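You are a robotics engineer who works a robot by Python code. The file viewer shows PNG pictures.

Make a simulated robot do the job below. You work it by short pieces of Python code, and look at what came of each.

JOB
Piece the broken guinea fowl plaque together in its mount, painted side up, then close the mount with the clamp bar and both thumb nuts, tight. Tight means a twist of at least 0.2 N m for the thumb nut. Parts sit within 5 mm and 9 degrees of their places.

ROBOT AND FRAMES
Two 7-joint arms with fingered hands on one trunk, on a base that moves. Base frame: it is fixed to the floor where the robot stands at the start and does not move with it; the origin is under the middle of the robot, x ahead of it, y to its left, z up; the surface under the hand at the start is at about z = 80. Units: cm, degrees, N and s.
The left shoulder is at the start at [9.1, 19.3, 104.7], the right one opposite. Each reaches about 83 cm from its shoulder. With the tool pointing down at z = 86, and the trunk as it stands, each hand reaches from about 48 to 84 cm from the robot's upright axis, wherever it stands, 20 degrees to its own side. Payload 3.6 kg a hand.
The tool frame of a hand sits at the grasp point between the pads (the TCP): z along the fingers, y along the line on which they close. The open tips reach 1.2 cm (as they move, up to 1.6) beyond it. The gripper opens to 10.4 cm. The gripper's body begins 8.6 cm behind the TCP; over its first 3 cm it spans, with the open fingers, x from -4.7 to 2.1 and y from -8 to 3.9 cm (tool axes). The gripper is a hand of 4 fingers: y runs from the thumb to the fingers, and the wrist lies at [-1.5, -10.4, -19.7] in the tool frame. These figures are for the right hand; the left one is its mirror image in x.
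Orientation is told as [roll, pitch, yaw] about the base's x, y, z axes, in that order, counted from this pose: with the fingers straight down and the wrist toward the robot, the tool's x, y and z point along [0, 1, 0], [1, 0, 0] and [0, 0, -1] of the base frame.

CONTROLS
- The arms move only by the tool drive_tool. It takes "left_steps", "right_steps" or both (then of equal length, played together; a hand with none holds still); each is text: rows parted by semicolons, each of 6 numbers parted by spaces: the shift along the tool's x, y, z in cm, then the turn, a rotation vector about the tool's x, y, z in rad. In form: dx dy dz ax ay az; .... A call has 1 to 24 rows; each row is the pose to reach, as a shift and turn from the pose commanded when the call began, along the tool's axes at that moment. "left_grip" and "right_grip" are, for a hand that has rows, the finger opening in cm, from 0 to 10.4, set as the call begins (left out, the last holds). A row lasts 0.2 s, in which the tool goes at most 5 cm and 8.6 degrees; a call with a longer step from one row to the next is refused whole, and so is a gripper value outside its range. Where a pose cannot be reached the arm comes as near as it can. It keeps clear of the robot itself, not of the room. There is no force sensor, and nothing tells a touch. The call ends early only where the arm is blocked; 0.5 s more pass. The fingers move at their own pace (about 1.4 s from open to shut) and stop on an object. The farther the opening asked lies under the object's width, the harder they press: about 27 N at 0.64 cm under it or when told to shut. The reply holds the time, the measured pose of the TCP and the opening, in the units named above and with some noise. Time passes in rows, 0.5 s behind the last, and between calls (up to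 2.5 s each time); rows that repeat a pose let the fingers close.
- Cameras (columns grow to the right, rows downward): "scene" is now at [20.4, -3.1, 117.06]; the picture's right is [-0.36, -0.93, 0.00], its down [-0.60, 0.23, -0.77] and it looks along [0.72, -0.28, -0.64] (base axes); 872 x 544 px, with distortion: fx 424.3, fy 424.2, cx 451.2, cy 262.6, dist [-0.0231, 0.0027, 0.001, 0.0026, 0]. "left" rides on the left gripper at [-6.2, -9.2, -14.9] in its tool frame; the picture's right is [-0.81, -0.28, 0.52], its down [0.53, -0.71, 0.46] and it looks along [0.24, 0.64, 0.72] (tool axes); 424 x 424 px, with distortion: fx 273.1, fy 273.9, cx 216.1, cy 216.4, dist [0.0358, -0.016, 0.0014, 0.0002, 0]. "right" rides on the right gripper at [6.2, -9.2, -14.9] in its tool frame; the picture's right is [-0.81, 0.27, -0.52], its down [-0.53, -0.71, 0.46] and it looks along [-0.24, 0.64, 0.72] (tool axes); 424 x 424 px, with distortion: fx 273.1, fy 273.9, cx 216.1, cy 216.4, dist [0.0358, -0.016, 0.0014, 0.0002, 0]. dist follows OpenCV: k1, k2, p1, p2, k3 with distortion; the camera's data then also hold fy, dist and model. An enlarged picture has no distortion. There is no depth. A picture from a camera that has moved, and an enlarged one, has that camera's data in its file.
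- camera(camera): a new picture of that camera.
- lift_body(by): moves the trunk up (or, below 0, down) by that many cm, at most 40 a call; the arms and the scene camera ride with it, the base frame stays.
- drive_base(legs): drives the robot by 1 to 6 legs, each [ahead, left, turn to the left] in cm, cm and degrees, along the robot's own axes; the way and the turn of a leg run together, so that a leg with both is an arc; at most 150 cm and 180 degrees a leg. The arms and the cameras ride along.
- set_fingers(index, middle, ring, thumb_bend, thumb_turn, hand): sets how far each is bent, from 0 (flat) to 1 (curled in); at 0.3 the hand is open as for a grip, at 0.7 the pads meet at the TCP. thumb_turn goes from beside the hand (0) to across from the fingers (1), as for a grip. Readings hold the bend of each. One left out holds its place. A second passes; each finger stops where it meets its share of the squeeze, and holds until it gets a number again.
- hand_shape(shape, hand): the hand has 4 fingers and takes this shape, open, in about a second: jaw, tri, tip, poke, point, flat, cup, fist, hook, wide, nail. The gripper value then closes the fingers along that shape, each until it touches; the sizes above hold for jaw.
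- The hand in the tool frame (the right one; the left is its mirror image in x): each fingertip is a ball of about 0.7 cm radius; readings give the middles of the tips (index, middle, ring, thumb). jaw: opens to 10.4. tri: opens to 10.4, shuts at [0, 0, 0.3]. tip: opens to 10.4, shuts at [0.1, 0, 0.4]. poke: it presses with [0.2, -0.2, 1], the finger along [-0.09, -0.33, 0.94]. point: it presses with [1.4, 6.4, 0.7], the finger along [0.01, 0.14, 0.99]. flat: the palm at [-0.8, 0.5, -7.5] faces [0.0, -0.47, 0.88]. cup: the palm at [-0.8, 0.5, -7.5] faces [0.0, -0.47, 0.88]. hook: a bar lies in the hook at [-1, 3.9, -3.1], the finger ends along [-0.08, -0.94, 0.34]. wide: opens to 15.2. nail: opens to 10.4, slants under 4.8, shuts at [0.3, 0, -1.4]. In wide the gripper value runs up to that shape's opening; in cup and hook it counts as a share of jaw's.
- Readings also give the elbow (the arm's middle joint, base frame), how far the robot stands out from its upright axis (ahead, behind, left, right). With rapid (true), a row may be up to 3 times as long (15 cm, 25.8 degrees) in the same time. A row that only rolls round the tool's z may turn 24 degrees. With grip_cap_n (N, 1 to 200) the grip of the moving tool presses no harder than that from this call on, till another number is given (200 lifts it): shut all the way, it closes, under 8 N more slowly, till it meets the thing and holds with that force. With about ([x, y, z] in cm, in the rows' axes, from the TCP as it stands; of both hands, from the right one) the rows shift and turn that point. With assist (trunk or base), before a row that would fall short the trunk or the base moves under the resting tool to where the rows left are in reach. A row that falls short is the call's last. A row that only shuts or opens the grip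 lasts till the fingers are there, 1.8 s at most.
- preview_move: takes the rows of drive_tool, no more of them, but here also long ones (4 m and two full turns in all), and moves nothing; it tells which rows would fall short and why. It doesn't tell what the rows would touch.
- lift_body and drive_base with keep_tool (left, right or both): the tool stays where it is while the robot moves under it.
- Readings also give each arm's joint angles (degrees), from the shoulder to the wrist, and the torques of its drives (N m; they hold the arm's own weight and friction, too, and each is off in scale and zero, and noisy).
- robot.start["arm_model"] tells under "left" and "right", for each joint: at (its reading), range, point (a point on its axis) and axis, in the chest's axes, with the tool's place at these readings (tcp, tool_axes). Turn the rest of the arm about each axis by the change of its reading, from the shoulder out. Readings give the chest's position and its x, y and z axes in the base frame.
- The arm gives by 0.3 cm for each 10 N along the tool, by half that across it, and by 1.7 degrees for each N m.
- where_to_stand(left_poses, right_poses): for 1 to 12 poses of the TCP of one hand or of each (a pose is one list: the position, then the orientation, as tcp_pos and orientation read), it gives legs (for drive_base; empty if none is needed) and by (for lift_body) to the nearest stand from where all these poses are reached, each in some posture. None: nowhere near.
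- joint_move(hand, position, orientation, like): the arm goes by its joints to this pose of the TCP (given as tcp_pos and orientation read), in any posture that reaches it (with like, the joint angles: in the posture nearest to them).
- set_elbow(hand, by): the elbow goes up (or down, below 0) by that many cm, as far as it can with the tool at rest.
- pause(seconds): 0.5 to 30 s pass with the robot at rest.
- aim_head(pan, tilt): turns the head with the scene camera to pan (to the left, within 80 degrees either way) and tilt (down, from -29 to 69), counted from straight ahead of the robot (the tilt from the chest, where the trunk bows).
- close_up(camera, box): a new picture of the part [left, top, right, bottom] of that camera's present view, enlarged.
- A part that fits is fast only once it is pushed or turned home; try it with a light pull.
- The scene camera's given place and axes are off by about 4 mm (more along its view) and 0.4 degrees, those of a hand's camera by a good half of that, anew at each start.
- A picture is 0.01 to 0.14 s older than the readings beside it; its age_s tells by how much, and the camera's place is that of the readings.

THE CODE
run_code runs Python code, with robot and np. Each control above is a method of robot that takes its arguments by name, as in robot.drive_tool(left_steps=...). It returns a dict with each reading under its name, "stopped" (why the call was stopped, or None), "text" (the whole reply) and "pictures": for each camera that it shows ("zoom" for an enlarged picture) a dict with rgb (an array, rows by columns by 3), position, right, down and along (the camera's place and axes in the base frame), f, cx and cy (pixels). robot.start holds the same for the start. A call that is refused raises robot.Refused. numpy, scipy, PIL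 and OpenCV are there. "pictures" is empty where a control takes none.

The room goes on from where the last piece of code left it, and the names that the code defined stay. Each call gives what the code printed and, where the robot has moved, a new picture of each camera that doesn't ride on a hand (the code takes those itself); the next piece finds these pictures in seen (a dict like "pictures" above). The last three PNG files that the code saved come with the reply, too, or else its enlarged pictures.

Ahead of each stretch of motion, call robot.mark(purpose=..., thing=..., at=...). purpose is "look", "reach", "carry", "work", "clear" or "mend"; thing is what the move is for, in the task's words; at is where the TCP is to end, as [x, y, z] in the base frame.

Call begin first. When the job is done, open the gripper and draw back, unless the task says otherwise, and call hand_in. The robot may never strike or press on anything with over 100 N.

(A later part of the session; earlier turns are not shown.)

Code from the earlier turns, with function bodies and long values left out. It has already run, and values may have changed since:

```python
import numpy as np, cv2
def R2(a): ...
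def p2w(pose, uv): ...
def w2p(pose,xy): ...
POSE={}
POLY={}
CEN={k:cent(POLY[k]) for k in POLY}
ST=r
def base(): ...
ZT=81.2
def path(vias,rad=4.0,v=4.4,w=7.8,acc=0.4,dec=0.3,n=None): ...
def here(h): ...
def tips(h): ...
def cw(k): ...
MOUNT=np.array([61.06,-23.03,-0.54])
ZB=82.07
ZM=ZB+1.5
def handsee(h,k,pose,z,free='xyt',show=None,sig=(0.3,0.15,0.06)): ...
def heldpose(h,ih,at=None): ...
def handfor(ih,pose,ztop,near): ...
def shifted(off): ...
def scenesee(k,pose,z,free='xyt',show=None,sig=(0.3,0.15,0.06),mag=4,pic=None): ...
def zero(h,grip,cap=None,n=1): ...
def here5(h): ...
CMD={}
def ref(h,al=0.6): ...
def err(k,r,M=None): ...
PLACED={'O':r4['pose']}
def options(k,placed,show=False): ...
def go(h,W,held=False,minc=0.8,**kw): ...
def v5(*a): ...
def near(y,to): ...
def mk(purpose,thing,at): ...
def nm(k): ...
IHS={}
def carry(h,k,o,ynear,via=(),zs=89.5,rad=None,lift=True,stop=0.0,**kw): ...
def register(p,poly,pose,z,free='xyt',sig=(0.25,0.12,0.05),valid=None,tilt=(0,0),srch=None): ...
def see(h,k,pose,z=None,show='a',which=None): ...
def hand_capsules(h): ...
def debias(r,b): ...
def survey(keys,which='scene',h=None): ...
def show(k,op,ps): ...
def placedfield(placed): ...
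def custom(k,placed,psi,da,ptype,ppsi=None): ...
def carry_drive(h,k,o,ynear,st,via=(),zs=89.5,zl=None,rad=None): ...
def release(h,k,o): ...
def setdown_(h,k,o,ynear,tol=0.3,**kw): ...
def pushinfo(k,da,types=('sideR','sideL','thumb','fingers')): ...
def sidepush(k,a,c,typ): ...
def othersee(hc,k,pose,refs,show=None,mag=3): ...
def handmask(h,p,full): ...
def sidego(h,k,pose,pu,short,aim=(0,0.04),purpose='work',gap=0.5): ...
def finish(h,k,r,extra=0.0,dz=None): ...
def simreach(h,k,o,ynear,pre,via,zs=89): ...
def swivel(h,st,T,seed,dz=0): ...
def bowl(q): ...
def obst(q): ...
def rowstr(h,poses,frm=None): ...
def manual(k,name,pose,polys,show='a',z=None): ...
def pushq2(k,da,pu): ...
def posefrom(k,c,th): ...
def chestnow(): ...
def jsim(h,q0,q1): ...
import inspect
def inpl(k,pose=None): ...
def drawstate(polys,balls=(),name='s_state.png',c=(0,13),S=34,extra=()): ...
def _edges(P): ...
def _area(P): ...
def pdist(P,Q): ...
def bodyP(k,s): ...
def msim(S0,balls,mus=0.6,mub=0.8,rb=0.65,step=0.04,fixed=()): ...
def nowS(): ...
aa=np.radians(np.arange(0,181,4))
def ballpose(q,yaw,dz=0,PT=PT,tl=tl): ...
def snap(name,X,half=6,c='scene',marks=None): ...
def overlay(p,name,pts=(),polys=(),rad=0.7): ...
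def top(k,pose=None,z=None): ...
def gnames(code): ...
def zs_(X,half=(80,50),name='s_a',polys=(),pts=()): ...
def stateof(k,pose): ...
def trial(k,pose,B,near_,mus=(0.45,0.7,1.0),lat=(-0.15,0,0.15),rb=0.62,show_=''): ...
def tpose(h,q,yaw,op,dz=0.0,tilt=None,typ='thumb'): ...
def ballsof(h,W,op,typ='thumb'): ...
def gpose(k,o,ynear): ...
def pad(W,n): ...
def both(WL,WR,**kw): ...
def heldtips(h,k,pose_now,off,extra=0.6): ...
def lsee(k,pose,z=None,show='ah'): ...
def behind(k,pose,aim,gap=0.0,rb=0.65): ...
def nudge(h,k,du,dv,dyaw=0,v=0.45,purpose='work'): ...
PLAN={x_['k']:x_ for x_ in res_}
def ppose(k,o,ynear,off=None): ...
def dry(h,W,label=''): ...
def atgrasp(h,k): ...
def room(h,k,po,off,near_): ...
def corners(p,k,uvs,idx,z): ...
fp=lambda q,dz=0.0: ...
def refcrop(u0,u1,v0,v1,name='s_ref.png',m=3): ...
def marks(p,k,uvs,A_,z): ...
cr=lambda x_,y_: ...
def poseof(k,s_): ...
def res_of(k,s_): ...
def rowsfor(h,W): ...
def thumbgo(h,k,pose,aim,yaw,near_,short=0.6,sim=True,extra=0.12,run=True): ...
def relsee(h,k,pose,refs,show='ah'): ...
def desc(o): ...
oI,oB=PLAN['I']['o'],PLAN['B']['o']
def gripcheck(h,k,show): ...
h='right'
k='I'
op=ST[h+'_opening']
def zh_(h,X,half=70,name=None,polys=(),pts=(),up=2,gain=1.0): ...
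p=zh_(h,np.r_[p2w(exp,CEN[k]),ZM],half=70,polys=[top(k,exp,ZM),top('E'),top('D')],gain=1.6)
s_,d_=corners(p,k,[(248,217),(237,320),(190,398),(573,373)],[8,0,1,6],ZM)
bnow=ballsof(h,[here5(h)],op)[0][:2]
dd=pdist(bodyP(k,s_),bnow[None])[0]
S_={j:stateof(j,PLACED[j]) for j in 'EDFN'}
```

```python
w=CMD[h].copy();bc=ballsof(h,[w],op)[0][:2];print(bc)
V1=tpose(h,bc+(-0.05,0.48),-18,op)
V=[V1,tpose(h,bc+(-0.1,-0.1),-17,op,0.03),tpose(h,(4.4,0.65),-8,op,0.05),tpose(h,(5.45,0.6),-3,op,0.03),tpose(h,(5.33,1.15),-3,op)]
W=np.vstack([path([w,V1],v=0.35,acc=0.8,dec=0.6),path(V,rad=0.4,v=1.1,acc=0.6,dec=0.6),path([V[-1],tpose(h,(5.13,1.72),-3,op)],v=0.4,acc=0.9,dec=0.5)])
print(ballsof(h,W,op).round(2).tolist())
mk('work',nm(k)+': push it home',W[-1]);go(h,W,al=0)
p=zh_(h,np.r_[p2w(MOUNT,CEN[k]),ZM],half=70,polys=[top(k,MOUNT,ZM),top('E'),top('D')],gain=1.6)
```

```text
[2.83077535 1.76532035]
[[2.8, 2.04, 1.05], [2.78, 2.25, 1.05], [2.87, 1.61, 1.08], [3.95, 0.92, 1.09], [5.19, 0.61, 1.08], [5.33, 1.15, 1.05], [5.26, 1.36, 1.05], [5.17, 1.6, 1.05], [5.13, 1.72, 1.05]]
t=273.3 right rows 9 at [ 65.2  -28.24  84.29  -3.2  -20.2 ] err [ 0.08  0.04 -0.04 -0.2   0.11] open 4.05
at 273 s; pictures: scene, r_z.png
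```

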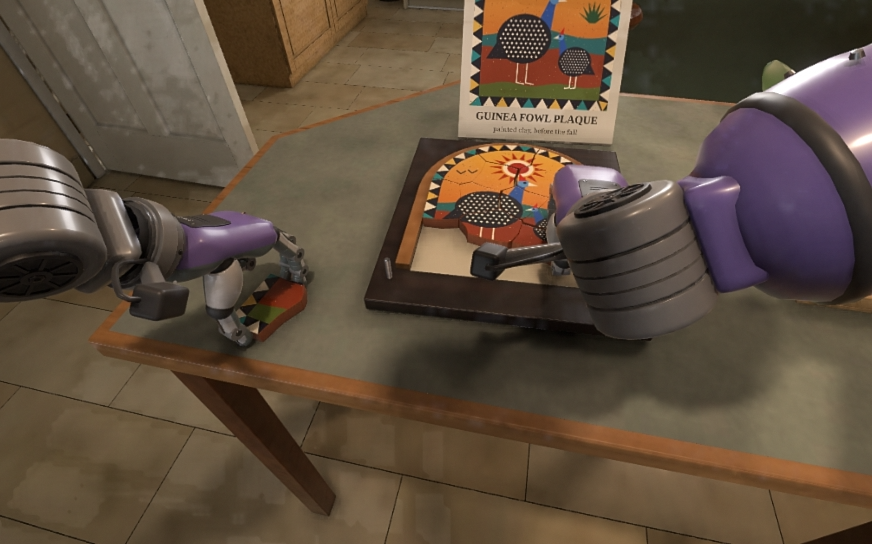

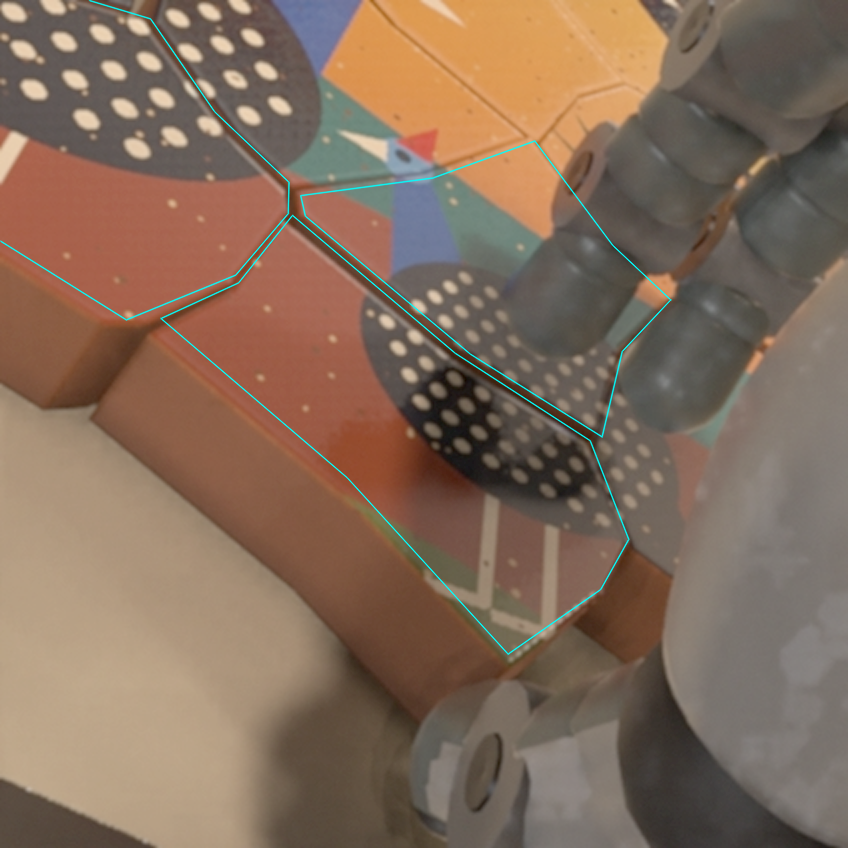

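```python
s_,d_=corners(p,k,[(286,226),(151,334),(510,660),(631,541)],[8,1,3,5],ZM);print(s_.round(2));PLACED['I']=poseof('I',s_)
pl=list('OKMJPGNHDCEFI')
for j,pp in (('A',pl+['B']),('L',pl+['B','A']),('Q',pl+['B','A','L'])):
    print(j,POSE[j][2].round(1),CEN[j].round(2));op_=options(j,pp);show(j,op_,[x_ for x_ in sorted(op_) if op_[x_]['tot']<5.2])
oL=PLAN['L']['o'];GL=gpose('L',oL,-42);wr=ref('right')
WR=path([wr,wr+v5(-0.7,0,0.2),wr+v5(-1,0,5,0,6),v5(60,-50,94,-20,0),GL+v5(0,0,8),GL],rad=3,dec=0.25)
D_,Er,pts_=dry('right',WR,'L pick');print(D_[::2].round());print(robot.start['arm_model']['right'])
```

```text
[-0.   -0.15  2.13]
A -145.0 [-3.34  2.21]
  A psi -180 tot 4.0 ang 9 b -0.8 w 4.3 L 2.4@0 fingers psi -180 an 0 base 1.7
  A psi -110 tot 4.1 ang 10 b -0.0 w 5.5 L 4.3@20 sideL psi -101 an 1 base 3.2
  A psi -105 tot 3.7 ang 7 b 0.2 w 5.5 L 4.1@0 sideL psi -103 an 0 base 3.8
  A psi -100 tot 3.1 ang 0 b 0.6 w 5.5 L 3.3@0 sideL psi -103 an 0 base 3.8
  A psi -95 tot 3.3 ang 5 b -0.0 w 5.5 L 3.5@0 sideL psi -103 an 0 base 3.8
  A psi -90 tot 3.8 ang 10 b -0.0 w 5.5 L 3.2@0 sideL psi -103 an 0 base 3.8
  A psi -85 tot 5.2 ang 15 b -0.0 w 5.6 L 2.9@0 sideL psi -103 an 0 base 3.8
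  A psi -15 tot 4.7 ang 15 b -0.0 w 4.6 L 2.5@0 thumb psi 0 an 0 base 0.0
  A psi -10 tot 3.4 ang 10 b -0.0 w 4.5 L 2.5@0 thumb psi 0 an 0 base 0.0
  A psi -5 tot 3.1 ang 7 b -0.0 w 4.5 L 2.5@0 thumb psi 0 an 0 base 0.0
  A psi 0 tot 3.5 ang 12 b -0.0 w 4.5 L 2.4@0 thumb psi 0 an 0 base 0.0
  A psi 65 tot 5.1 ang 15 b -0.0 w 5.6 L 2.6@50 thumb psi 50 an 7 base 0.0
  A psi 70 tot 3.8 ang 10 b -0.0 w 5.5 L 2.7@50 thumb psi 50 an 7 base 0.0
  A psi 75 tot 3.3 ang 5 b -0.0 w 5.4 L 2.7@50 thumb psi 50 an 7 base 0.0
  A psi 80 tot 3.5 ang 7 b -0.0 w 5.4 L 2.7@50 thumb psi 50 an 7 base 0.0
  A psi 85 tot 3.9 ang 11 b -0.0 w 5.5 L 2.7@50 thumb psi 50 an 7 base 0.0
  A psi 90 tot 4.3 ang 10 b -0.6 w 5.6 L 3.4@0 sideR psi 103 an 0 base 3.8
  A psi 165 tot 5.0 ang 15 b -0.0 w 4.5 L 2.4@0 fingers psi -180 an 0 base 1.7
  A psi 170 tot 3.7 ang 10 b -0.0 w 4.5 L 2.5@0 fingers psi -180 an 0 base 1.7
  A psi 175 tot 3.5 ang 5 b -0.6 w 4.3 L 2.4@0 fingers psi -180 an 0 base 1.7
L -42.0 [7.88 2.29]
  L psi -180 tot 3.9 ang 12 b -0.0 w 4.8 L 2.4@-5 fingers psi -180 an 5 base 1.7
  L psi -95 tot 4.5 ang 10 b 0.4 w 5.6 L 3.5@-15 sideL psi -104 an 7 base 2.8
  L psi -90 tot 4.0 ang 5 b 0.2 w 5.5 L 4.0@-15 sideL psi -104 an 7 base 2.8
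  L psi -85 tot 4.1 ang 5 b -0.0 w 5.6 L 4.6@-15 sideL psi -104 an 7 base 2.8
  L psi -80 tot 4.9 ang 10 b -0.0 w 5.6 L 4.9@-25 sideL psi -106 an 2 base 3.0
  L psi -15 tot 4.8 ang 15 b -0.0 w 4.9 L 2.4@-5 thumb psi -5 an 5 base 0.0
  L psi -10 tot 3.6 ang 10 b -0.0 w 4.8 L 2.4@-5 thumb psi -5 an 5 base 0.0
  L psi -5 tot 3.1 ang 5 b -0.0 w 4.8 L 2.4@-5 thumb psi -5 an 5 base 0.0
  L psi 0 tot 3.4 ang 7 b 0.2 w 4.8 L 2.4@-5 thumb psi -5 an 5 base 0.0
  L psi 5 tot 4.2 ang 11 b 0.6 w 4.8 L 2.4@-5 thumb psi -5 an 5 base 0.0
  L psi 90 tot 4.7 ang 10 b -0.8 w 5.5 L 2.6@-20 sideR psi 100 an 2 base 2.5
  L psi 95 tot 4.2 ang 5 b -0.8 w 5.5 L 3.0@-20 sideR psi 100 an 2 base 2.5
  L psi 100 tot 4.4 ang 10 b -0.4 w 5.6 L 3.7@-15 sideR psi 102 an 7 base 2.8
  L psi 170 tot 3.9 ang 10 b -0.0 w 4.8 L 2.4@-5 fingers psi -180 an 5 base 1.7
  L psi 175 tot 3.4 ang 7 b -0.0 w 4.8 L 2.4@-5 fingers psi -180 an 5 base 1.7
Q -83.6 [1.94 1.83]
  Q psi -95 tot 4.4 ang 12 b 0.2 w 5.4 L 3.1@0 sideL psi -103 an 0 base 3.2
  Q psi -90 tot 4.6 ang 11 b 0.4 w 5.5 L 3.2@0 sideL psi -103 an 0 base 3.2
  Q psi -10 tot 4.5 ang 10 b -0.6 w 3.9 L 3.1@0 thumb psi 0 an 0 base 0.0
  Q psi -5 tot 5.1 ang 13 b -0.6 w 3.9 L 3.1@0 thumb psi 0 an 0 base 0.0
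  Q psi 85 tot 4.5 ang 12 b -0.0 w 5.4 L 3.9@0 sideR psi 103 an 0 base 3.8
  Q psi 90 tot 3.9 ang 7 b -0.0 w 5.4 L 3.6@0 sideR psi 103 an 0 base 3.8
  Q psi 170 tot 4.2 ang 10 b -0.0 w 3.7 L 3.1@0 fingers psi -180 an 0 base 1.7
  Q psi 175 tot 4.6 ang 13 b -0.0 w 3.7 L 3.1@0 fingers psi -180 an 0 base 1.7
L pick rows 15 max err 0.0 at 14 max joint step 11.0 end [127.0, 131.0, -102.0, 140.0, 46.0, -72.0, 74.0] {'petals': (1.6, 7)}
[[ 144.   46. -121.  139.   34.  -92.  117.]
 [ 149.   59. -110.  141.   50.  -92.  104.]
 [ 149.   77. -102.  142.   59.  -94.   91.]
 [ 148.   92.  -93.  139.   67.  -97.   77.]
 [ 142.  108.  -87.  142.   66.  -96.   72.]
 [ 136.  124.  -85.  142.   63.  -90.   67.]
 [ 131.  132.  -95.  141.   53.  -78.   69.]
 [ 127.  131. -102.  140.   46.  -72.   74.]]
{'at': [36.71, 94.76, 35.04, 112.03, 93.24, -87.79, 24.74], 'range': [[-66.0, 170.0], [-23.0, 147.0], [-147.0, 147.0], [2.0, 144.0], [-164.0, 164.0], [-115.0, 115.0], [-172.0, 172.0]], 'point': [[2.0, -12.46, 0.0], [2.0, -19.26, 0.0], [1.54, -28.59, 0.62], [1.37, -50.21, 4.84], [4.44, -49.01, 13.93], [10.51, -40.82, 30.65], [15.75, -40.82, 29.0]], 'axis': [[0.0, -1.0, 0.0], [-0.8017, 0.0, -0.5978], [-0.0496, -0.9966, 0.0665], [-0.948, 0.0679, 0.3109], [0.31, 0.4179, 0.854], [0.1254, -0.9083, 0.399], [0.9537, -0.0005, -0.3008]], 'slides': [False, False, False, False, False, False, False], 'tcp': [30.46, -39.33, 20.66], 'tool_axes': [[0.0006, 1.0, 0.0002], [0.8142, -0.0006, 0.5806], [0.5806, -0.0002, -0.8142]]}
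at 273 s; pictures: none, as the robot has not moved
```

```python
h='left';k='B';o=dict(oB);o['off']=np.array([0.42,-2.6])
wr=ref('right');wl=ref('left');st_=base();pk=st_[:2]+R2(st_[2])@np.array([43,-43.])
WR=path([wr,wr+v5(-0.7,0,0.2),wr+v5(-1,0,5,0,6),v5(65,-43,101,0,0),v5(pk,102,0,0)],rad=3,v=4.6)
PB=v5(handfor(IHS[h],shifted(o['off']),ZM,0)) if False else None
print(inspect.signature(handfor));ih=IHS[h];print(ih)
def handpose(ih,pose,z,ynear):
    yaw=near(pose[2]-ih['th'],ynear);return v5(np.array(pose[:2])-R2(yaw)@ih['d'],z-ih['dz'],yaw,0)
po,z=heldpose(h,ih);print(handpose(ih,po,z,-14),here5(h))
PB=handpose(ih,shifted(o['off']),ZM,0)
WL=path([wl,wl+v5(0,0,7.5),PB+v5(0,0,5.5),PB],rad=2.2,dec=0.22,n=max(len(WR),14));print(len(WL),len(WR),PB)
D_,Er,pts_=dry('right',WR,'park');_=dry('left',WL,'B place')
```

```text
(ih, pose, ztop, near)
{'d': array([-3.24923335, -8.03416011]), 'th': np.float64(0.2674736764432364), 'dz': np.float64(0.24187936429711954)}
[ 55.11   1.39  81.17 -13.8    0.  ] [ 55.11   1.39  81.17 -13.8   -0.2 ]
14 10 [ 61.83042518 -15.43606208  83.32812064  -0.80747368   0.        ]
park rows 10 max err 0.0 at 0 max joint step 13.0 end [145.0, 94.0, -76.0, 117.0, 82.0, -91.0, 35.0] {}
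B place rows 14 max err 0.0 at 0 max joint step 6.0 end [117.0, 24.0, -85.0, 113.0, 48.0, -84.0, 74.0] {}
at 273 s; pictures: none, as the robot has not moved
```

```python
mk('carry',nm(k),PB)
_=both(WL,WR)
print(ST['right_joint angles'],ST['left_opening'])
po,z=heldpose(h,IHS[h]);print(stateof(k,po).round(2),z)
rs=scenesee(k,po,ZM,mag=6,show='as');print(None if rs is None else err(k,rs))
s_=relsee(h,k,po,'EI')
survey('IFED')
```

```text
t=276.5 left rows 14 at [ 61.7  -15.55  83.58  -1.     0.1 ] err [-0.13 -0.11  0.25 -0.19  0.1 ] open 6.35
t=276.5 right rows 14 at [ 64.  -55.6 102.1   0.1  -0.3] err [ 0.11  0.08  0.1   0.1  -0.3 ] open 4.06
[150.0, 93.7, -80.8, 116.7, 81.5, -91.2, 35.1] 6.35
[ 0.54 -2.73 -0.19] 83.82187936429712
scene B: cen [ 62.13 -15.52] th -1.33 z 83.57 tilt [0. 0.] score 0.892 seen 0.24
[ 0.56 -2.67 -0.79]
B [ 0.49 -2.79 -0.43] score 0.91 0.63 bias [[0.07, -0.14, 0.14], [0.11, 0.04, -0.42]]
I [0.04 0.   1.71] (0.99,1.00); F [ 0.02 -0.06 -0.03] (0.99,1.00); E not seen; D [0.1  0.26 1.51] (0.95,1.00);
at 276 s; pictures: scene, as.png, ah.png
```

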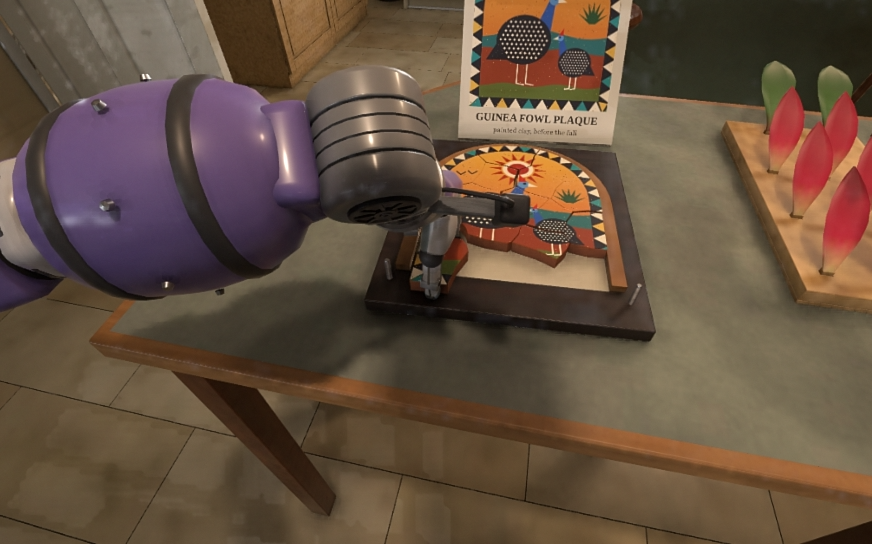

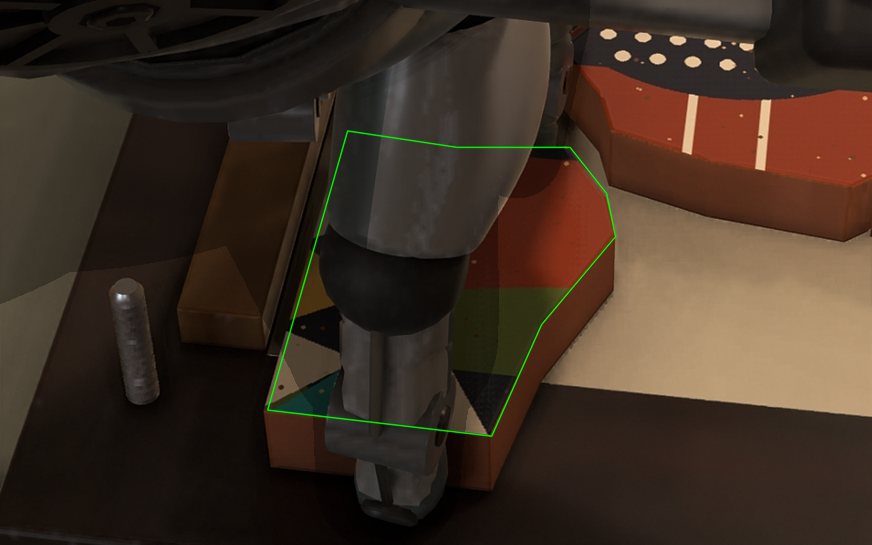

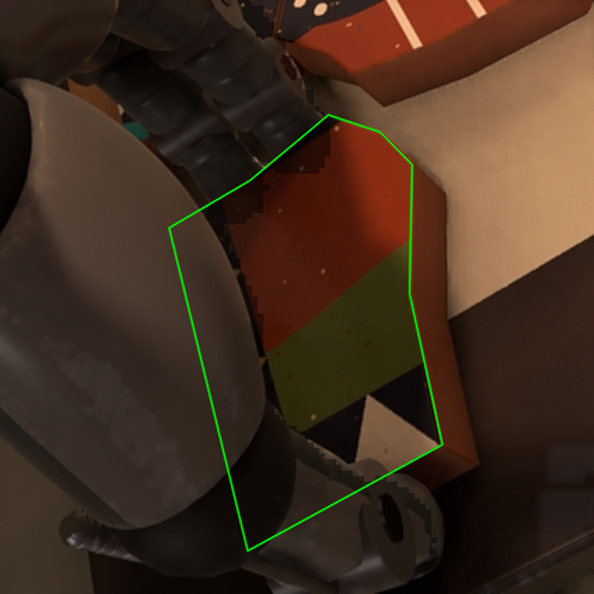

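```python
PLACED['D']=poseof('D',[0.09,0.1,1.2])
mk('carry',nm(k),here(h));_=zero(h,7.7,cap=200)
rs=scenesee(k,rs['pose'],ZM,mag=6,show='as');print(err(k,rs));s_=relsee(h,k,rs['pose'],'EI')
T=tips(h);Tp=w2p(MOUNT,T[:,:2]);print(Tp.round(2),pdist(inpl(k,rs['pose']),Tp[[0,1,3]])[0],T[:,2]-ZB)
RIMP=np.vstack([[10.62,-9],np.c_[10.62*np.cos(aa),13.5+10.62*np.sin(aa)],[-10.62,-9]])
W=thumbgo(h,k,rs['pose'],(-0.05,0.03),8,'CE',run=False);_=dry(h,W)
```

```text
t=277.9 left grip 7.7 -> 7.59 [61.7, -15.54, 83.58]
scene B: cen [ 62.   -15.52] th -1.80 z 83.57 tilt [0. 0.] score 0.825 seen 0.27
[ 0.56 -2.8  -1.26]
B [ 0.53 -2.81 -0.68] score 0.93 0.69 bias [[0.09, -0.14, 0.13], [0.08, -0.11, -0.0]]
[[ -6.6    5.19]
 [ -8.36   5.19]
 [-10.11  -0.12]
 [ -7.59  -4.18]] [0.9483772  1.0416939  1.39732665] [1.11352602 1.0604893  7.08678906 1.22822138]
ball [-6.61 -3.46] dir [-0.21  0.98] L 2.89
  mu 0.5 B(-0.06,0.02,-1) f1 | B(-0.15,-0.01,0) f1 | B(-0.15,-0.01,0) f1
  mu 0.8 B(-0.06,0.02,-1) f1 | B(-0.15,-0.01,0) f1 | B(-0.15,-0.01,0) f1
[[-7.6, -3.88, 1.18, 1.09], [-7.6, -3.79, 1.25, 1.01], [-6.95, -3.9, 1.16, 1.1], [-6.6, -3.53, 1.09, 0.72], [-6.76, -2.81, 1.08, 0.0], [-6.91, -2.09, 1.07, -0.71], [-7.04, -1.51, 1.06, -1.17], [-7.1, -1.22, 1.05, -1.29]]
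 rows 8 max err 0.0 at 3 max joint step 7.0 end [115.0, 21.0, -87.0, 115.0, 32.0, -89.0, 85.0] {}
at 278 s; pictures: scene, as.png, ah.png
```

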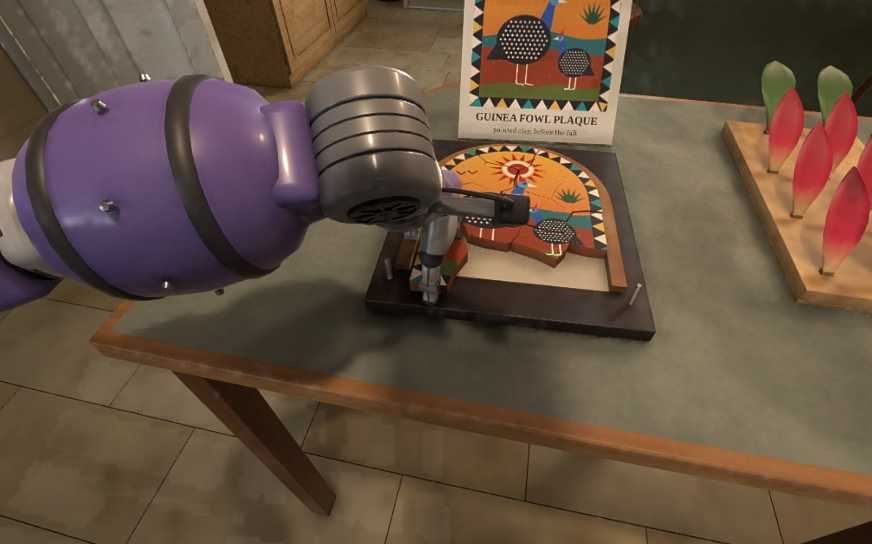

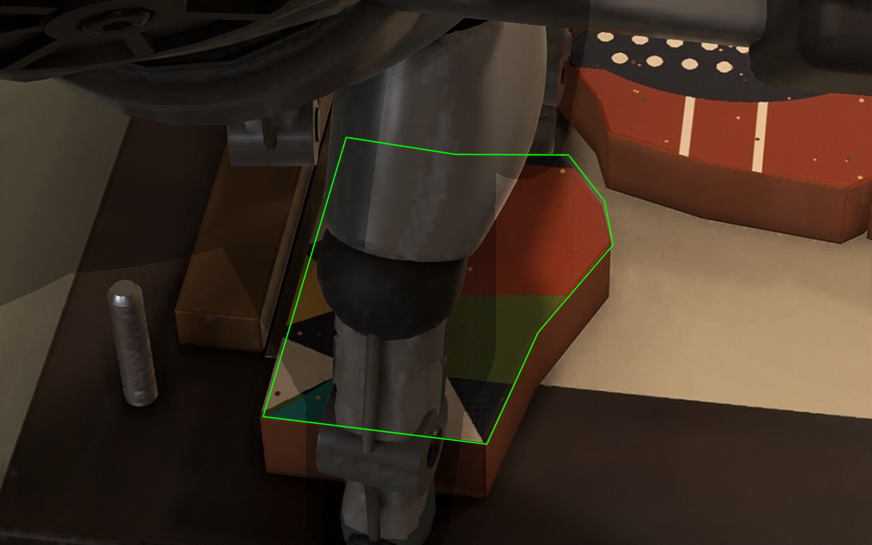

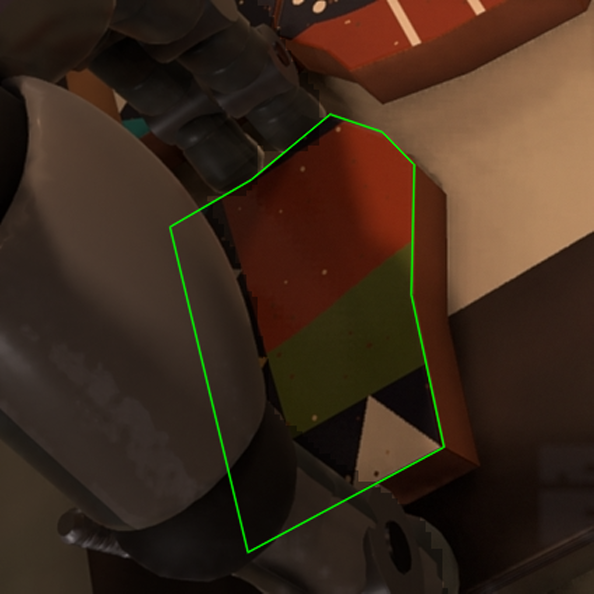

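```python
mk('work',nm(k)+': push it home',W[-1]);go(h,W,al=0)
exp=shifted(np.array([0.08,-0.55]));s_=relsee(h,k,exp,'EI')
p=zs_(np.r_[p2w(exp,CEN[k]),ZM],half=(73,45.5),polys=[top(k,poseof(k,s_),ZM)])
```

```text
t=279.8 left rows 8 at [ 64.18 -15.39  84.46   7.8  -11.8 ] err [-0.05 -0.04  0.12 -0.2   0.02] open 7.56
B [ 0.09 -0.67  1.3 ] score 0.91 0.66 bias [[0.03, -0.02, 0.09], [0.0, 0.02, -0.08]]
at 280 s; pictures: scene, ah.png, s_a.png
```

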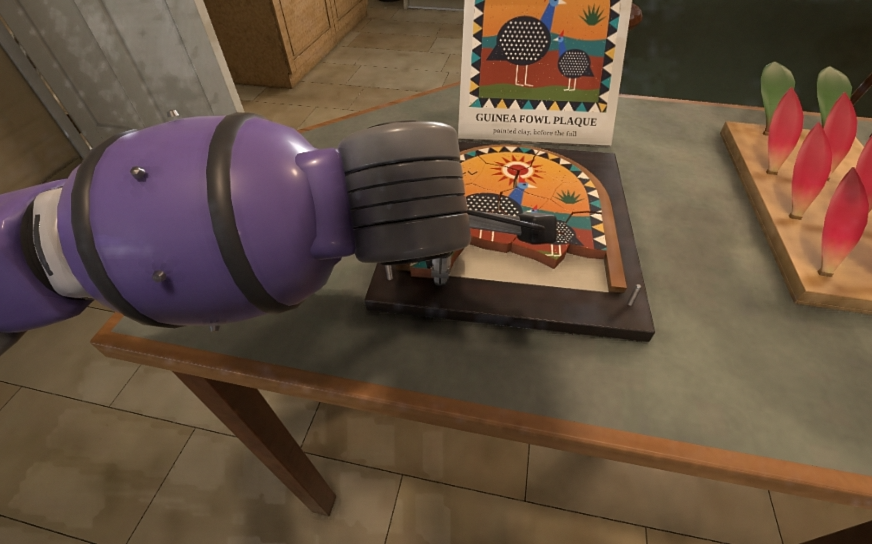

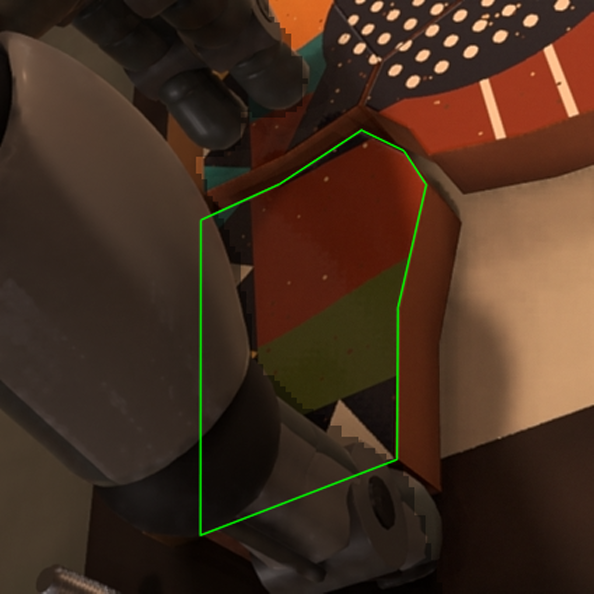

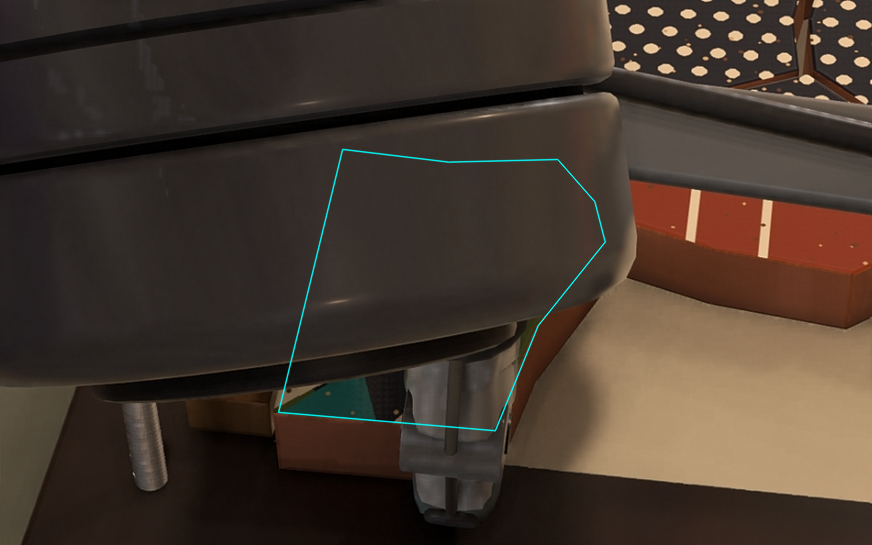

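```python
nudge(h,k,-0.22,0.74)
s_=relsee(h,k,MOUNT,'EI')
k='A';o=PLAN['A']['o'];print(desc(o),o['push'],POLY['A'].round(2).tolist())
PLACED['B']=poseof('B',s_)
drawstate({**{j:inpl(j) for j in PLACED},'A':POLY['A']+o['off']},np.vstack([o['tips']+o['off']]),c=(0,5))
```

```text
t=280.9 left rows 3 at [ 65.01 -15.29  84.38   7.8  -11.9 ] err [ 0.04 -0.16  0.04 -0.2  -0.08] open 7.73
B [-0.01  0.11  1.25] score 0.92 0.7 bias [[0.04, 0.1, 0.09], [0.0, 0.12, -0.14]]
{'psi': 75, 'b': -0.0, 'ang': 5.17, 'w': 5.42, 'g': [-3.2, 2.17], 'tips': [[0.09, 1.29], [-6.23, 3.82], [-6.75, 2.29]], 'a': [-0.97, 0.26], 'cost': 0.52, 'L': 2.7, 'da': np.int64(50), 'off': [2.07, -1.74], 'tot': 3.32} {'type': 'thumb', 'pts': array([[-0.22763271, -0.33923479]]), 'psi': np.int64(50), 'an': np.float64(7.275469723519081), 'base': 0} [[-6.45, 0.05], [-0.83, 0.05], [-0.47, 2.17], [-0.48, 4.07], [-2.92, 4.43], [-5.0, 4.98], [-5.98, 2.58]]
at 281 s; pictures: scene, ah.png, s_state.png
```

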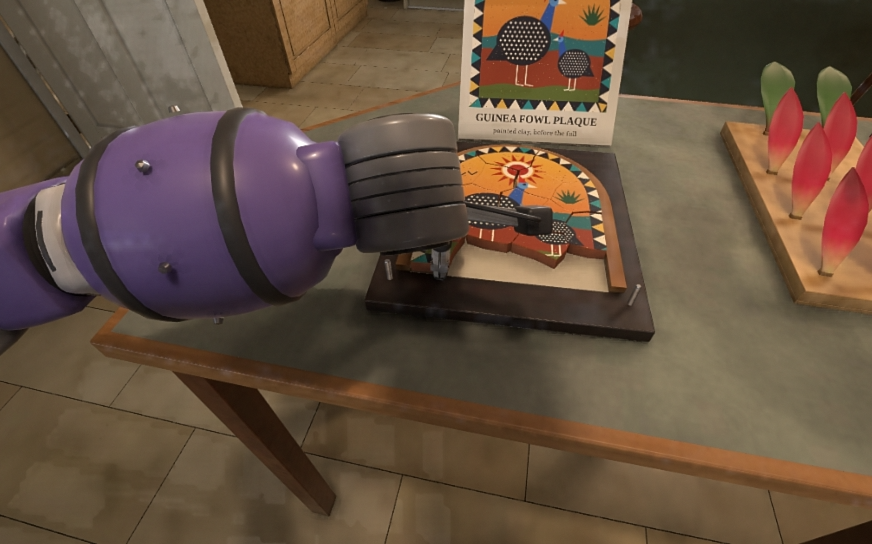

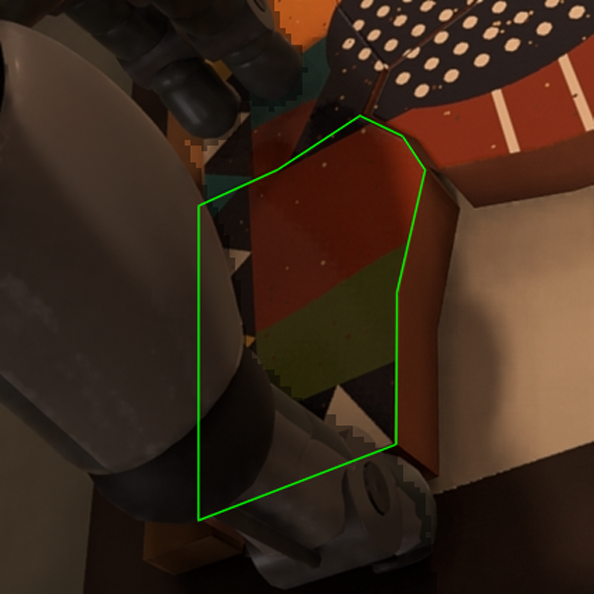

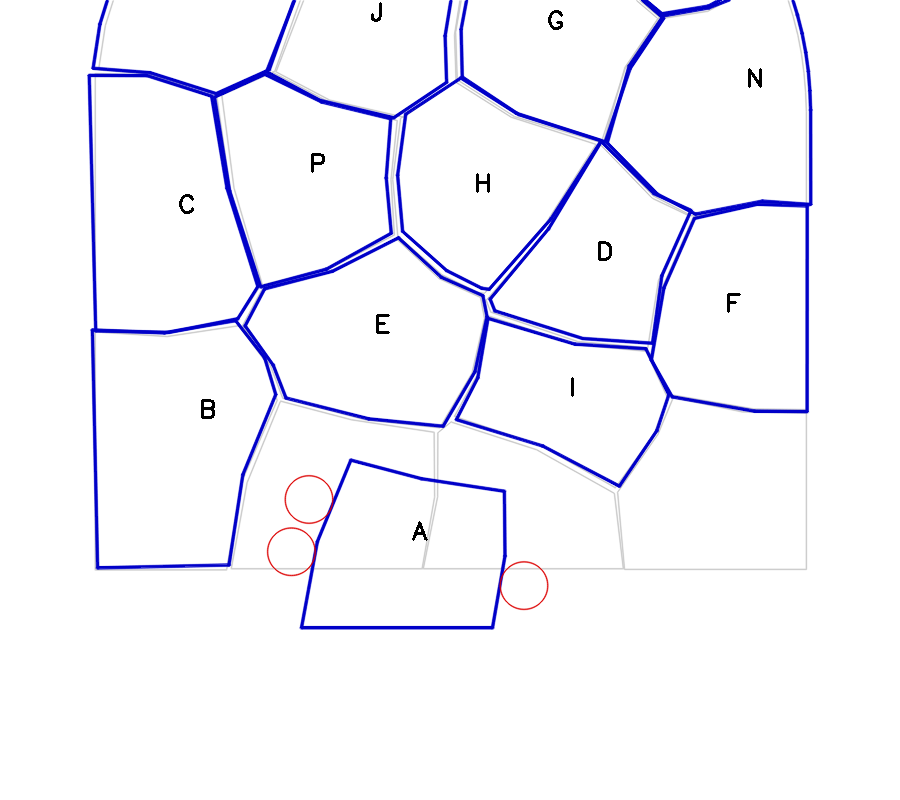

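```python
w=ref(h);G_=gpose(k,o,-70);P_=ppose(k,o,74)
W1=path([w,w+v5(-0.7,0,0.2),w+v5(-1,0.2,5,0,5),G_+v5(0,-4,9,10),G_+v5(0,0,4),G_],rad=2.5,dec=0.25)
W2=path([G_,G_+v5(0,0,8),P_+v5(0,0,6),P_],rad=2);W3=path([P_,tpose(h,(2.3,-2.5),50,6.5),tpose(h,(-0.3,-0.4),50,6.5)])
_=dry(h,W1,'pick');D_,Er,pts_=dry(h,np.vstack([W1,W2,W3]),'place');print(D_[len(W1)::3].round())
print(robot.preview_move(left_steps=rowsfor(h,np.vstack([W1[::3],W1[-1:],W2[::3],W2[-1:],W3[::2]])))['text'][:300])
```

```text
pick rows 15 max err 0.0 at 13 max joint step 16.0 end [109.0, 40.0, -67.0, 59.0, 108.0, -81.0, -71.0] {}
place rows 46 max err 0.0 at 35 max joint step 16.0 end [141.0, -11.0, -113.0, 92.0, 70.0, -100.0, 136.0] {}
[[ 111.   41.  -67.   60.  108.  -82.  -69.]
 [ 115.   45.  -67.   75.  105.  -78.  -46.]
 [ 116.   49.  -71.   96.   89.  -66.   -6.]
 [ 118.   45.  -75.  109.   67.  -71.   37.]
 [ 121.   34.  -79.  113.   55.  -88.   71.]
 [ 126.   18.  -85.  108.   56. -104.  100.]
 [ 133.    3.  -92.   95.   69. -111.  126.]
 [ 137.  -12. -102.   77.   84. -110.  144.]
 [ 137.  -14. -108.   78.   85. -104.  145.]
 [ 141.  -15. -112.   87.   78. -102.  141.]
 [ 141.  -11. -113.   92.   70. -100.  136.]]
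every row is in reach
left fingertips at the last pose, as now bent (base frame): [[66.7, -17.0, 85.1], [65.5, -15.8, 85.1], [60.0, -19.7, 89.7], [60.3, -23.2, 83.1]]
at 281 s; pictures: scene
```

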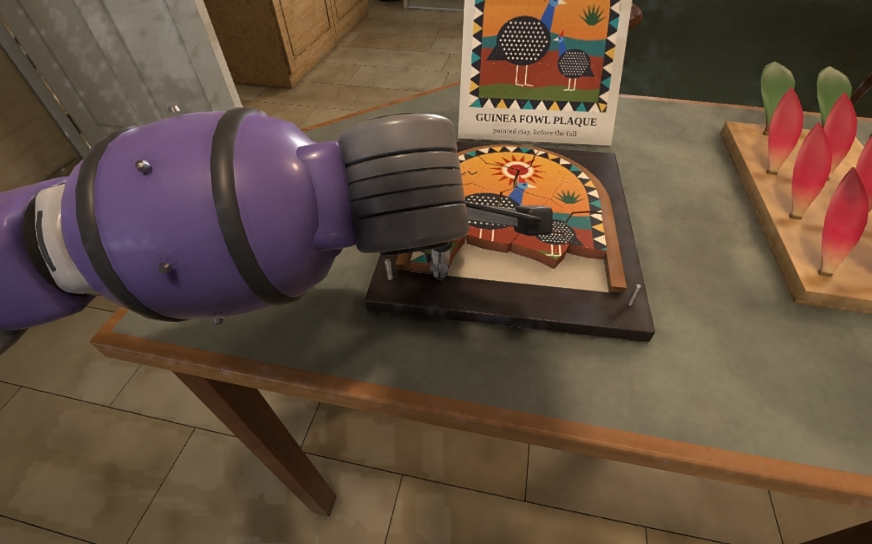

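```python
mk('reach',nm(k),G_);go(h,W1,grip={h:7.3},cap=200)
atgrasp(h,k)
survey('OKMJPGNHDCEFIB')
r=handsee(h,k,POSE[k],ZT,show='ah');print(r['cen']-cw(k))
zs_(np.r_[p2w(MOUNT,np.array([0,11.])),ZM],half=(135,84))
```

```text
t=284.3 left rows 15 at [ 65.07  12.07  81.42 -70.1    0.1 ] err [-0.13  0.1   0.08 -0.09  0.1 ] open 7.07
tips to outline [1.61, 1.53, 1.87] z [1.07 1.07 1.16] [108.6, 39.9, -65.7, 58.7, 106.9, -82.1, -70.6]
O [-0.12  0.11  0.52] (0.97,1.00); K [0.01 0.16 0.55] (0.97,1.00); M [-0.17  0.04  0.09] (0.98,1.00); J [-0.26 -0.   -0.28] (0.97,1.00); P [-0.14 -0.03  1.63] (0.99,1.00); G [0.11 0.17 0.69] (0.98,1.00); N [0.07 0.23 0.99] (0.99,1.00); H [0.09 0.14 0.83] (1.00,1.00); D [0.1  0.25 1.54] (1.00,1.00); C [-0.09  0.05  1.32] (1.00,1.00); E [0.07 0.02 0.56] (1.00,1.00); F [ 0.03 -0.06 -0.03] (0.99,1.00); I [0.04 0.01 1.71] (0.99,1.00); B [-0.09  0.09  1.29] (1.00,1.00); 
left cam A: cen [64.96 11.95] th -145.15 z 81.46 tilt [0. 0.] score 0.942 seen 0.74
[-0.29444534  0.11669998]
at 284 s; pictures: scene, ah.png, s_a.png
```

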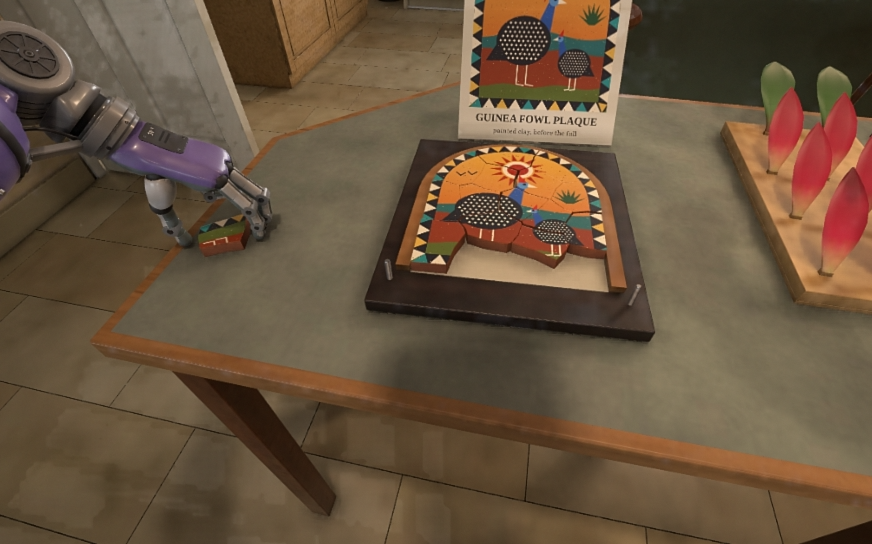

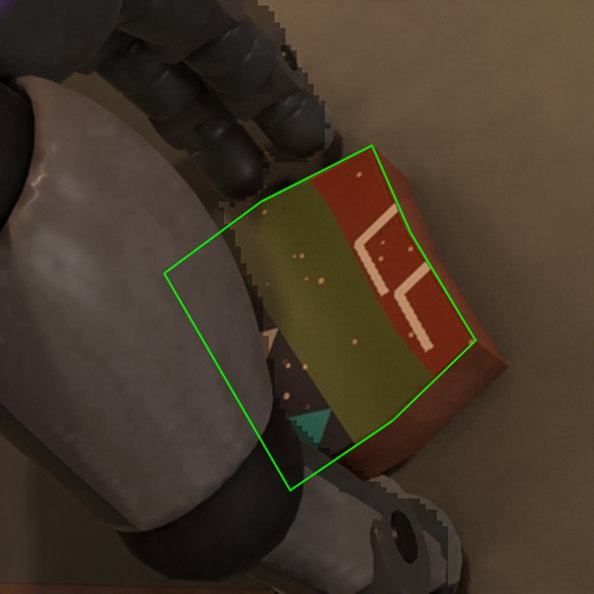

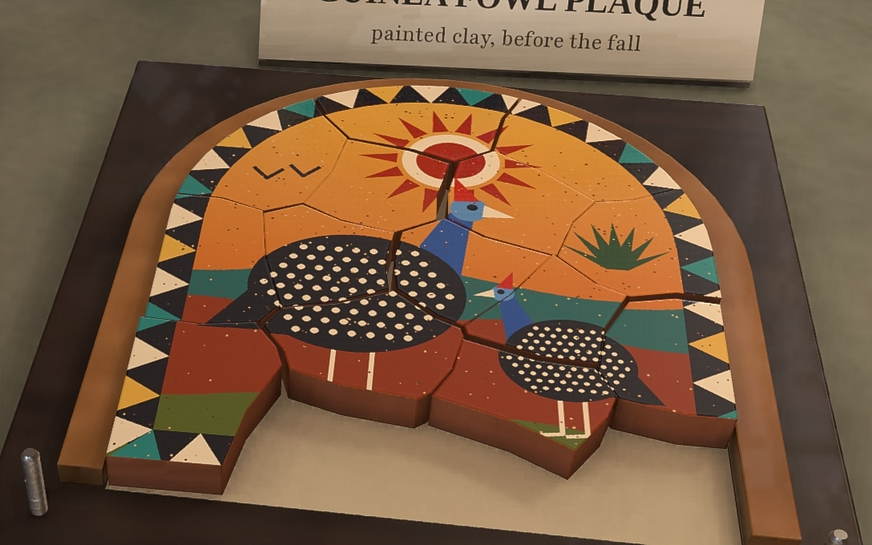

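```python
mk('reach',nm(k),G_);_=zero(h,0,cap=10)
po=gripcheck(h,k,'ah')
for off in (o['off'],(2.25,-1.9)): room(h,k,po,np.array(off),'BEI')
```

```text
t=285.6 left grip 0 -> 5.08 [65.05, 12.09, 81.46]
left cam A: cen [64.94 12.  ] th -145.10 z 81.46 tilt [0. 0.] score 0.903 seen 0.69
moved [-0.31  0.16] -0.1 tips to outline [0.64, 0.63, 0.56] {'d': array([-3.72331074,  1.13656666]), 'th': np.float64(-75.09773788710055), 'dz': np.float64(0.0018793642971246527)}
[[-4.15, 1.99], [-4.64, 0.39], [2.0, -0.53]] [('B', 1.89), ('E', 2.81), ('I', 4.05)] rim 5.98
[[-4.73, 2.14], [-5.23, 0.55], [2.58, -0.69]] [('B', 1.29), ('E', 2.8), ('I', 3.92)] rim 5.39
piece to [('B', 2.51), ('E', 1.29), ('I', 1.61)] rim 6.24
[[-3.97, 1.82], [-4.46, 0.23], [2.18, -0.7]] [('B', 2.1), ('E', 2.93), ('I', 4.11)] rim 6.16
[[-4.55, 1.98], [-5.05, 0.38], [2.77, -0.85]] [('B', 1.5), ('E', 2.92), ('I', 3.98)] rim 5.57
piece to [('B', 2.72), ('E', 1.41), ('I', 1.71)] rim 6.42
at 286 s; pictures: scene, ah.png
```

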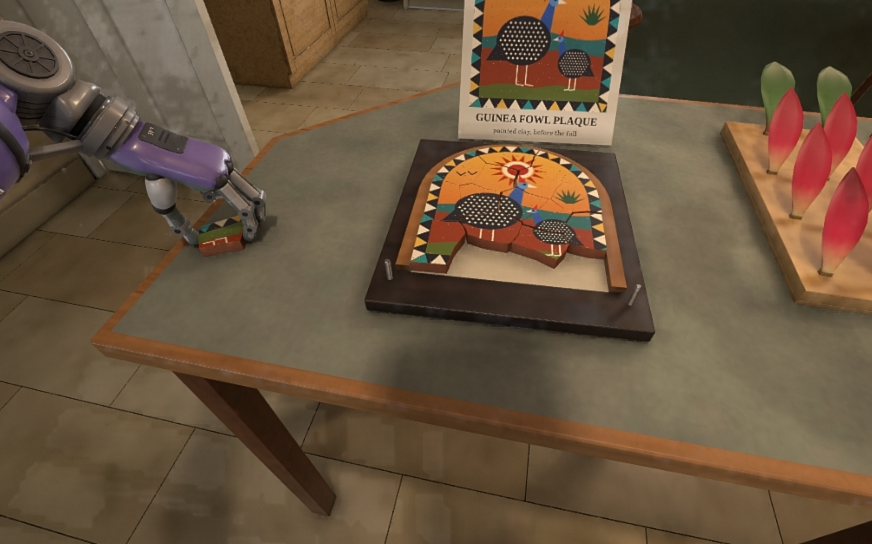

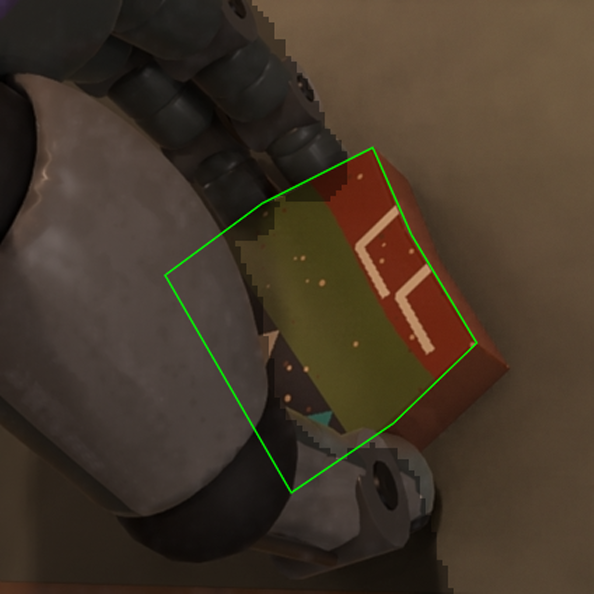

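```python
o=dict(PLAN['A']['o']);o['off']=np.array([2.25,-1.9])
carry(h,k,o,74)
po,z=heldpose(h,IHS[h]);print(stateof(k,po).round(2),z,ST['left_joint angles'])
s_=relsee(h,k,po,'EIB')
assert abs(z-ZM)<0.35 and np.abs(s_[:2]-o['off']).max()<0.45
mk('carry',nm(k),here(h));_=zero(h,6.3,cap=200)
s_=relsee(h,k,poseof(k,s_),'EIB');po=poseof(k,s_)
T=tips(h);Tp=w2p(MOUNT,T[:,:2]);print(Tp.round(2),pdist(bodyP(k,s_),Tp[[0,1,3]])[0],T[:,2]-ZB,pdist(inpl('B'),Tp[[0,1]])[0])
```

```text
t=291.5 left rows 25 at [ 61.22 -21.94  83.56  74.8   -0.  ] err [-0.01  0.03  0.01  0.24 -0.  ] open 4.93
[ 2.22 -1.92  0.24] 83.56187936429713 [128.3, -11.8, -98.6, 77.0, 75.2, -113.0, 145.1]
A [ 2.08 -1.95  0.16] score 0.89 0.66 bias [[-0.03, 0.23, 0.03], [-0.09, 0.25, -0.16], [0.04, 0.28, -0.08]]
t=292.9 left grip 6.3 -> 6.29 [61.22, -21.95, 83.57]
A [ 2.18 -1.95 -0.29] score 0.95 0.74 bias [[-0.02, 0.24, 0.02], [-0.09, 0.25, -0.18], [0.05, 0.29, 0.0]]
[[-4.59  2.01]
 [-5.04  0.31]
 [-1.04 -2.42]
 [ 2.8  -1.03]] [1.24807331 1.15484265 1.28863735] [1.15841227 1.08146672 7.10430243 1.21027969] [1.70292958 1.51035672]
at 293 s; pictures: scene, ah.png
```

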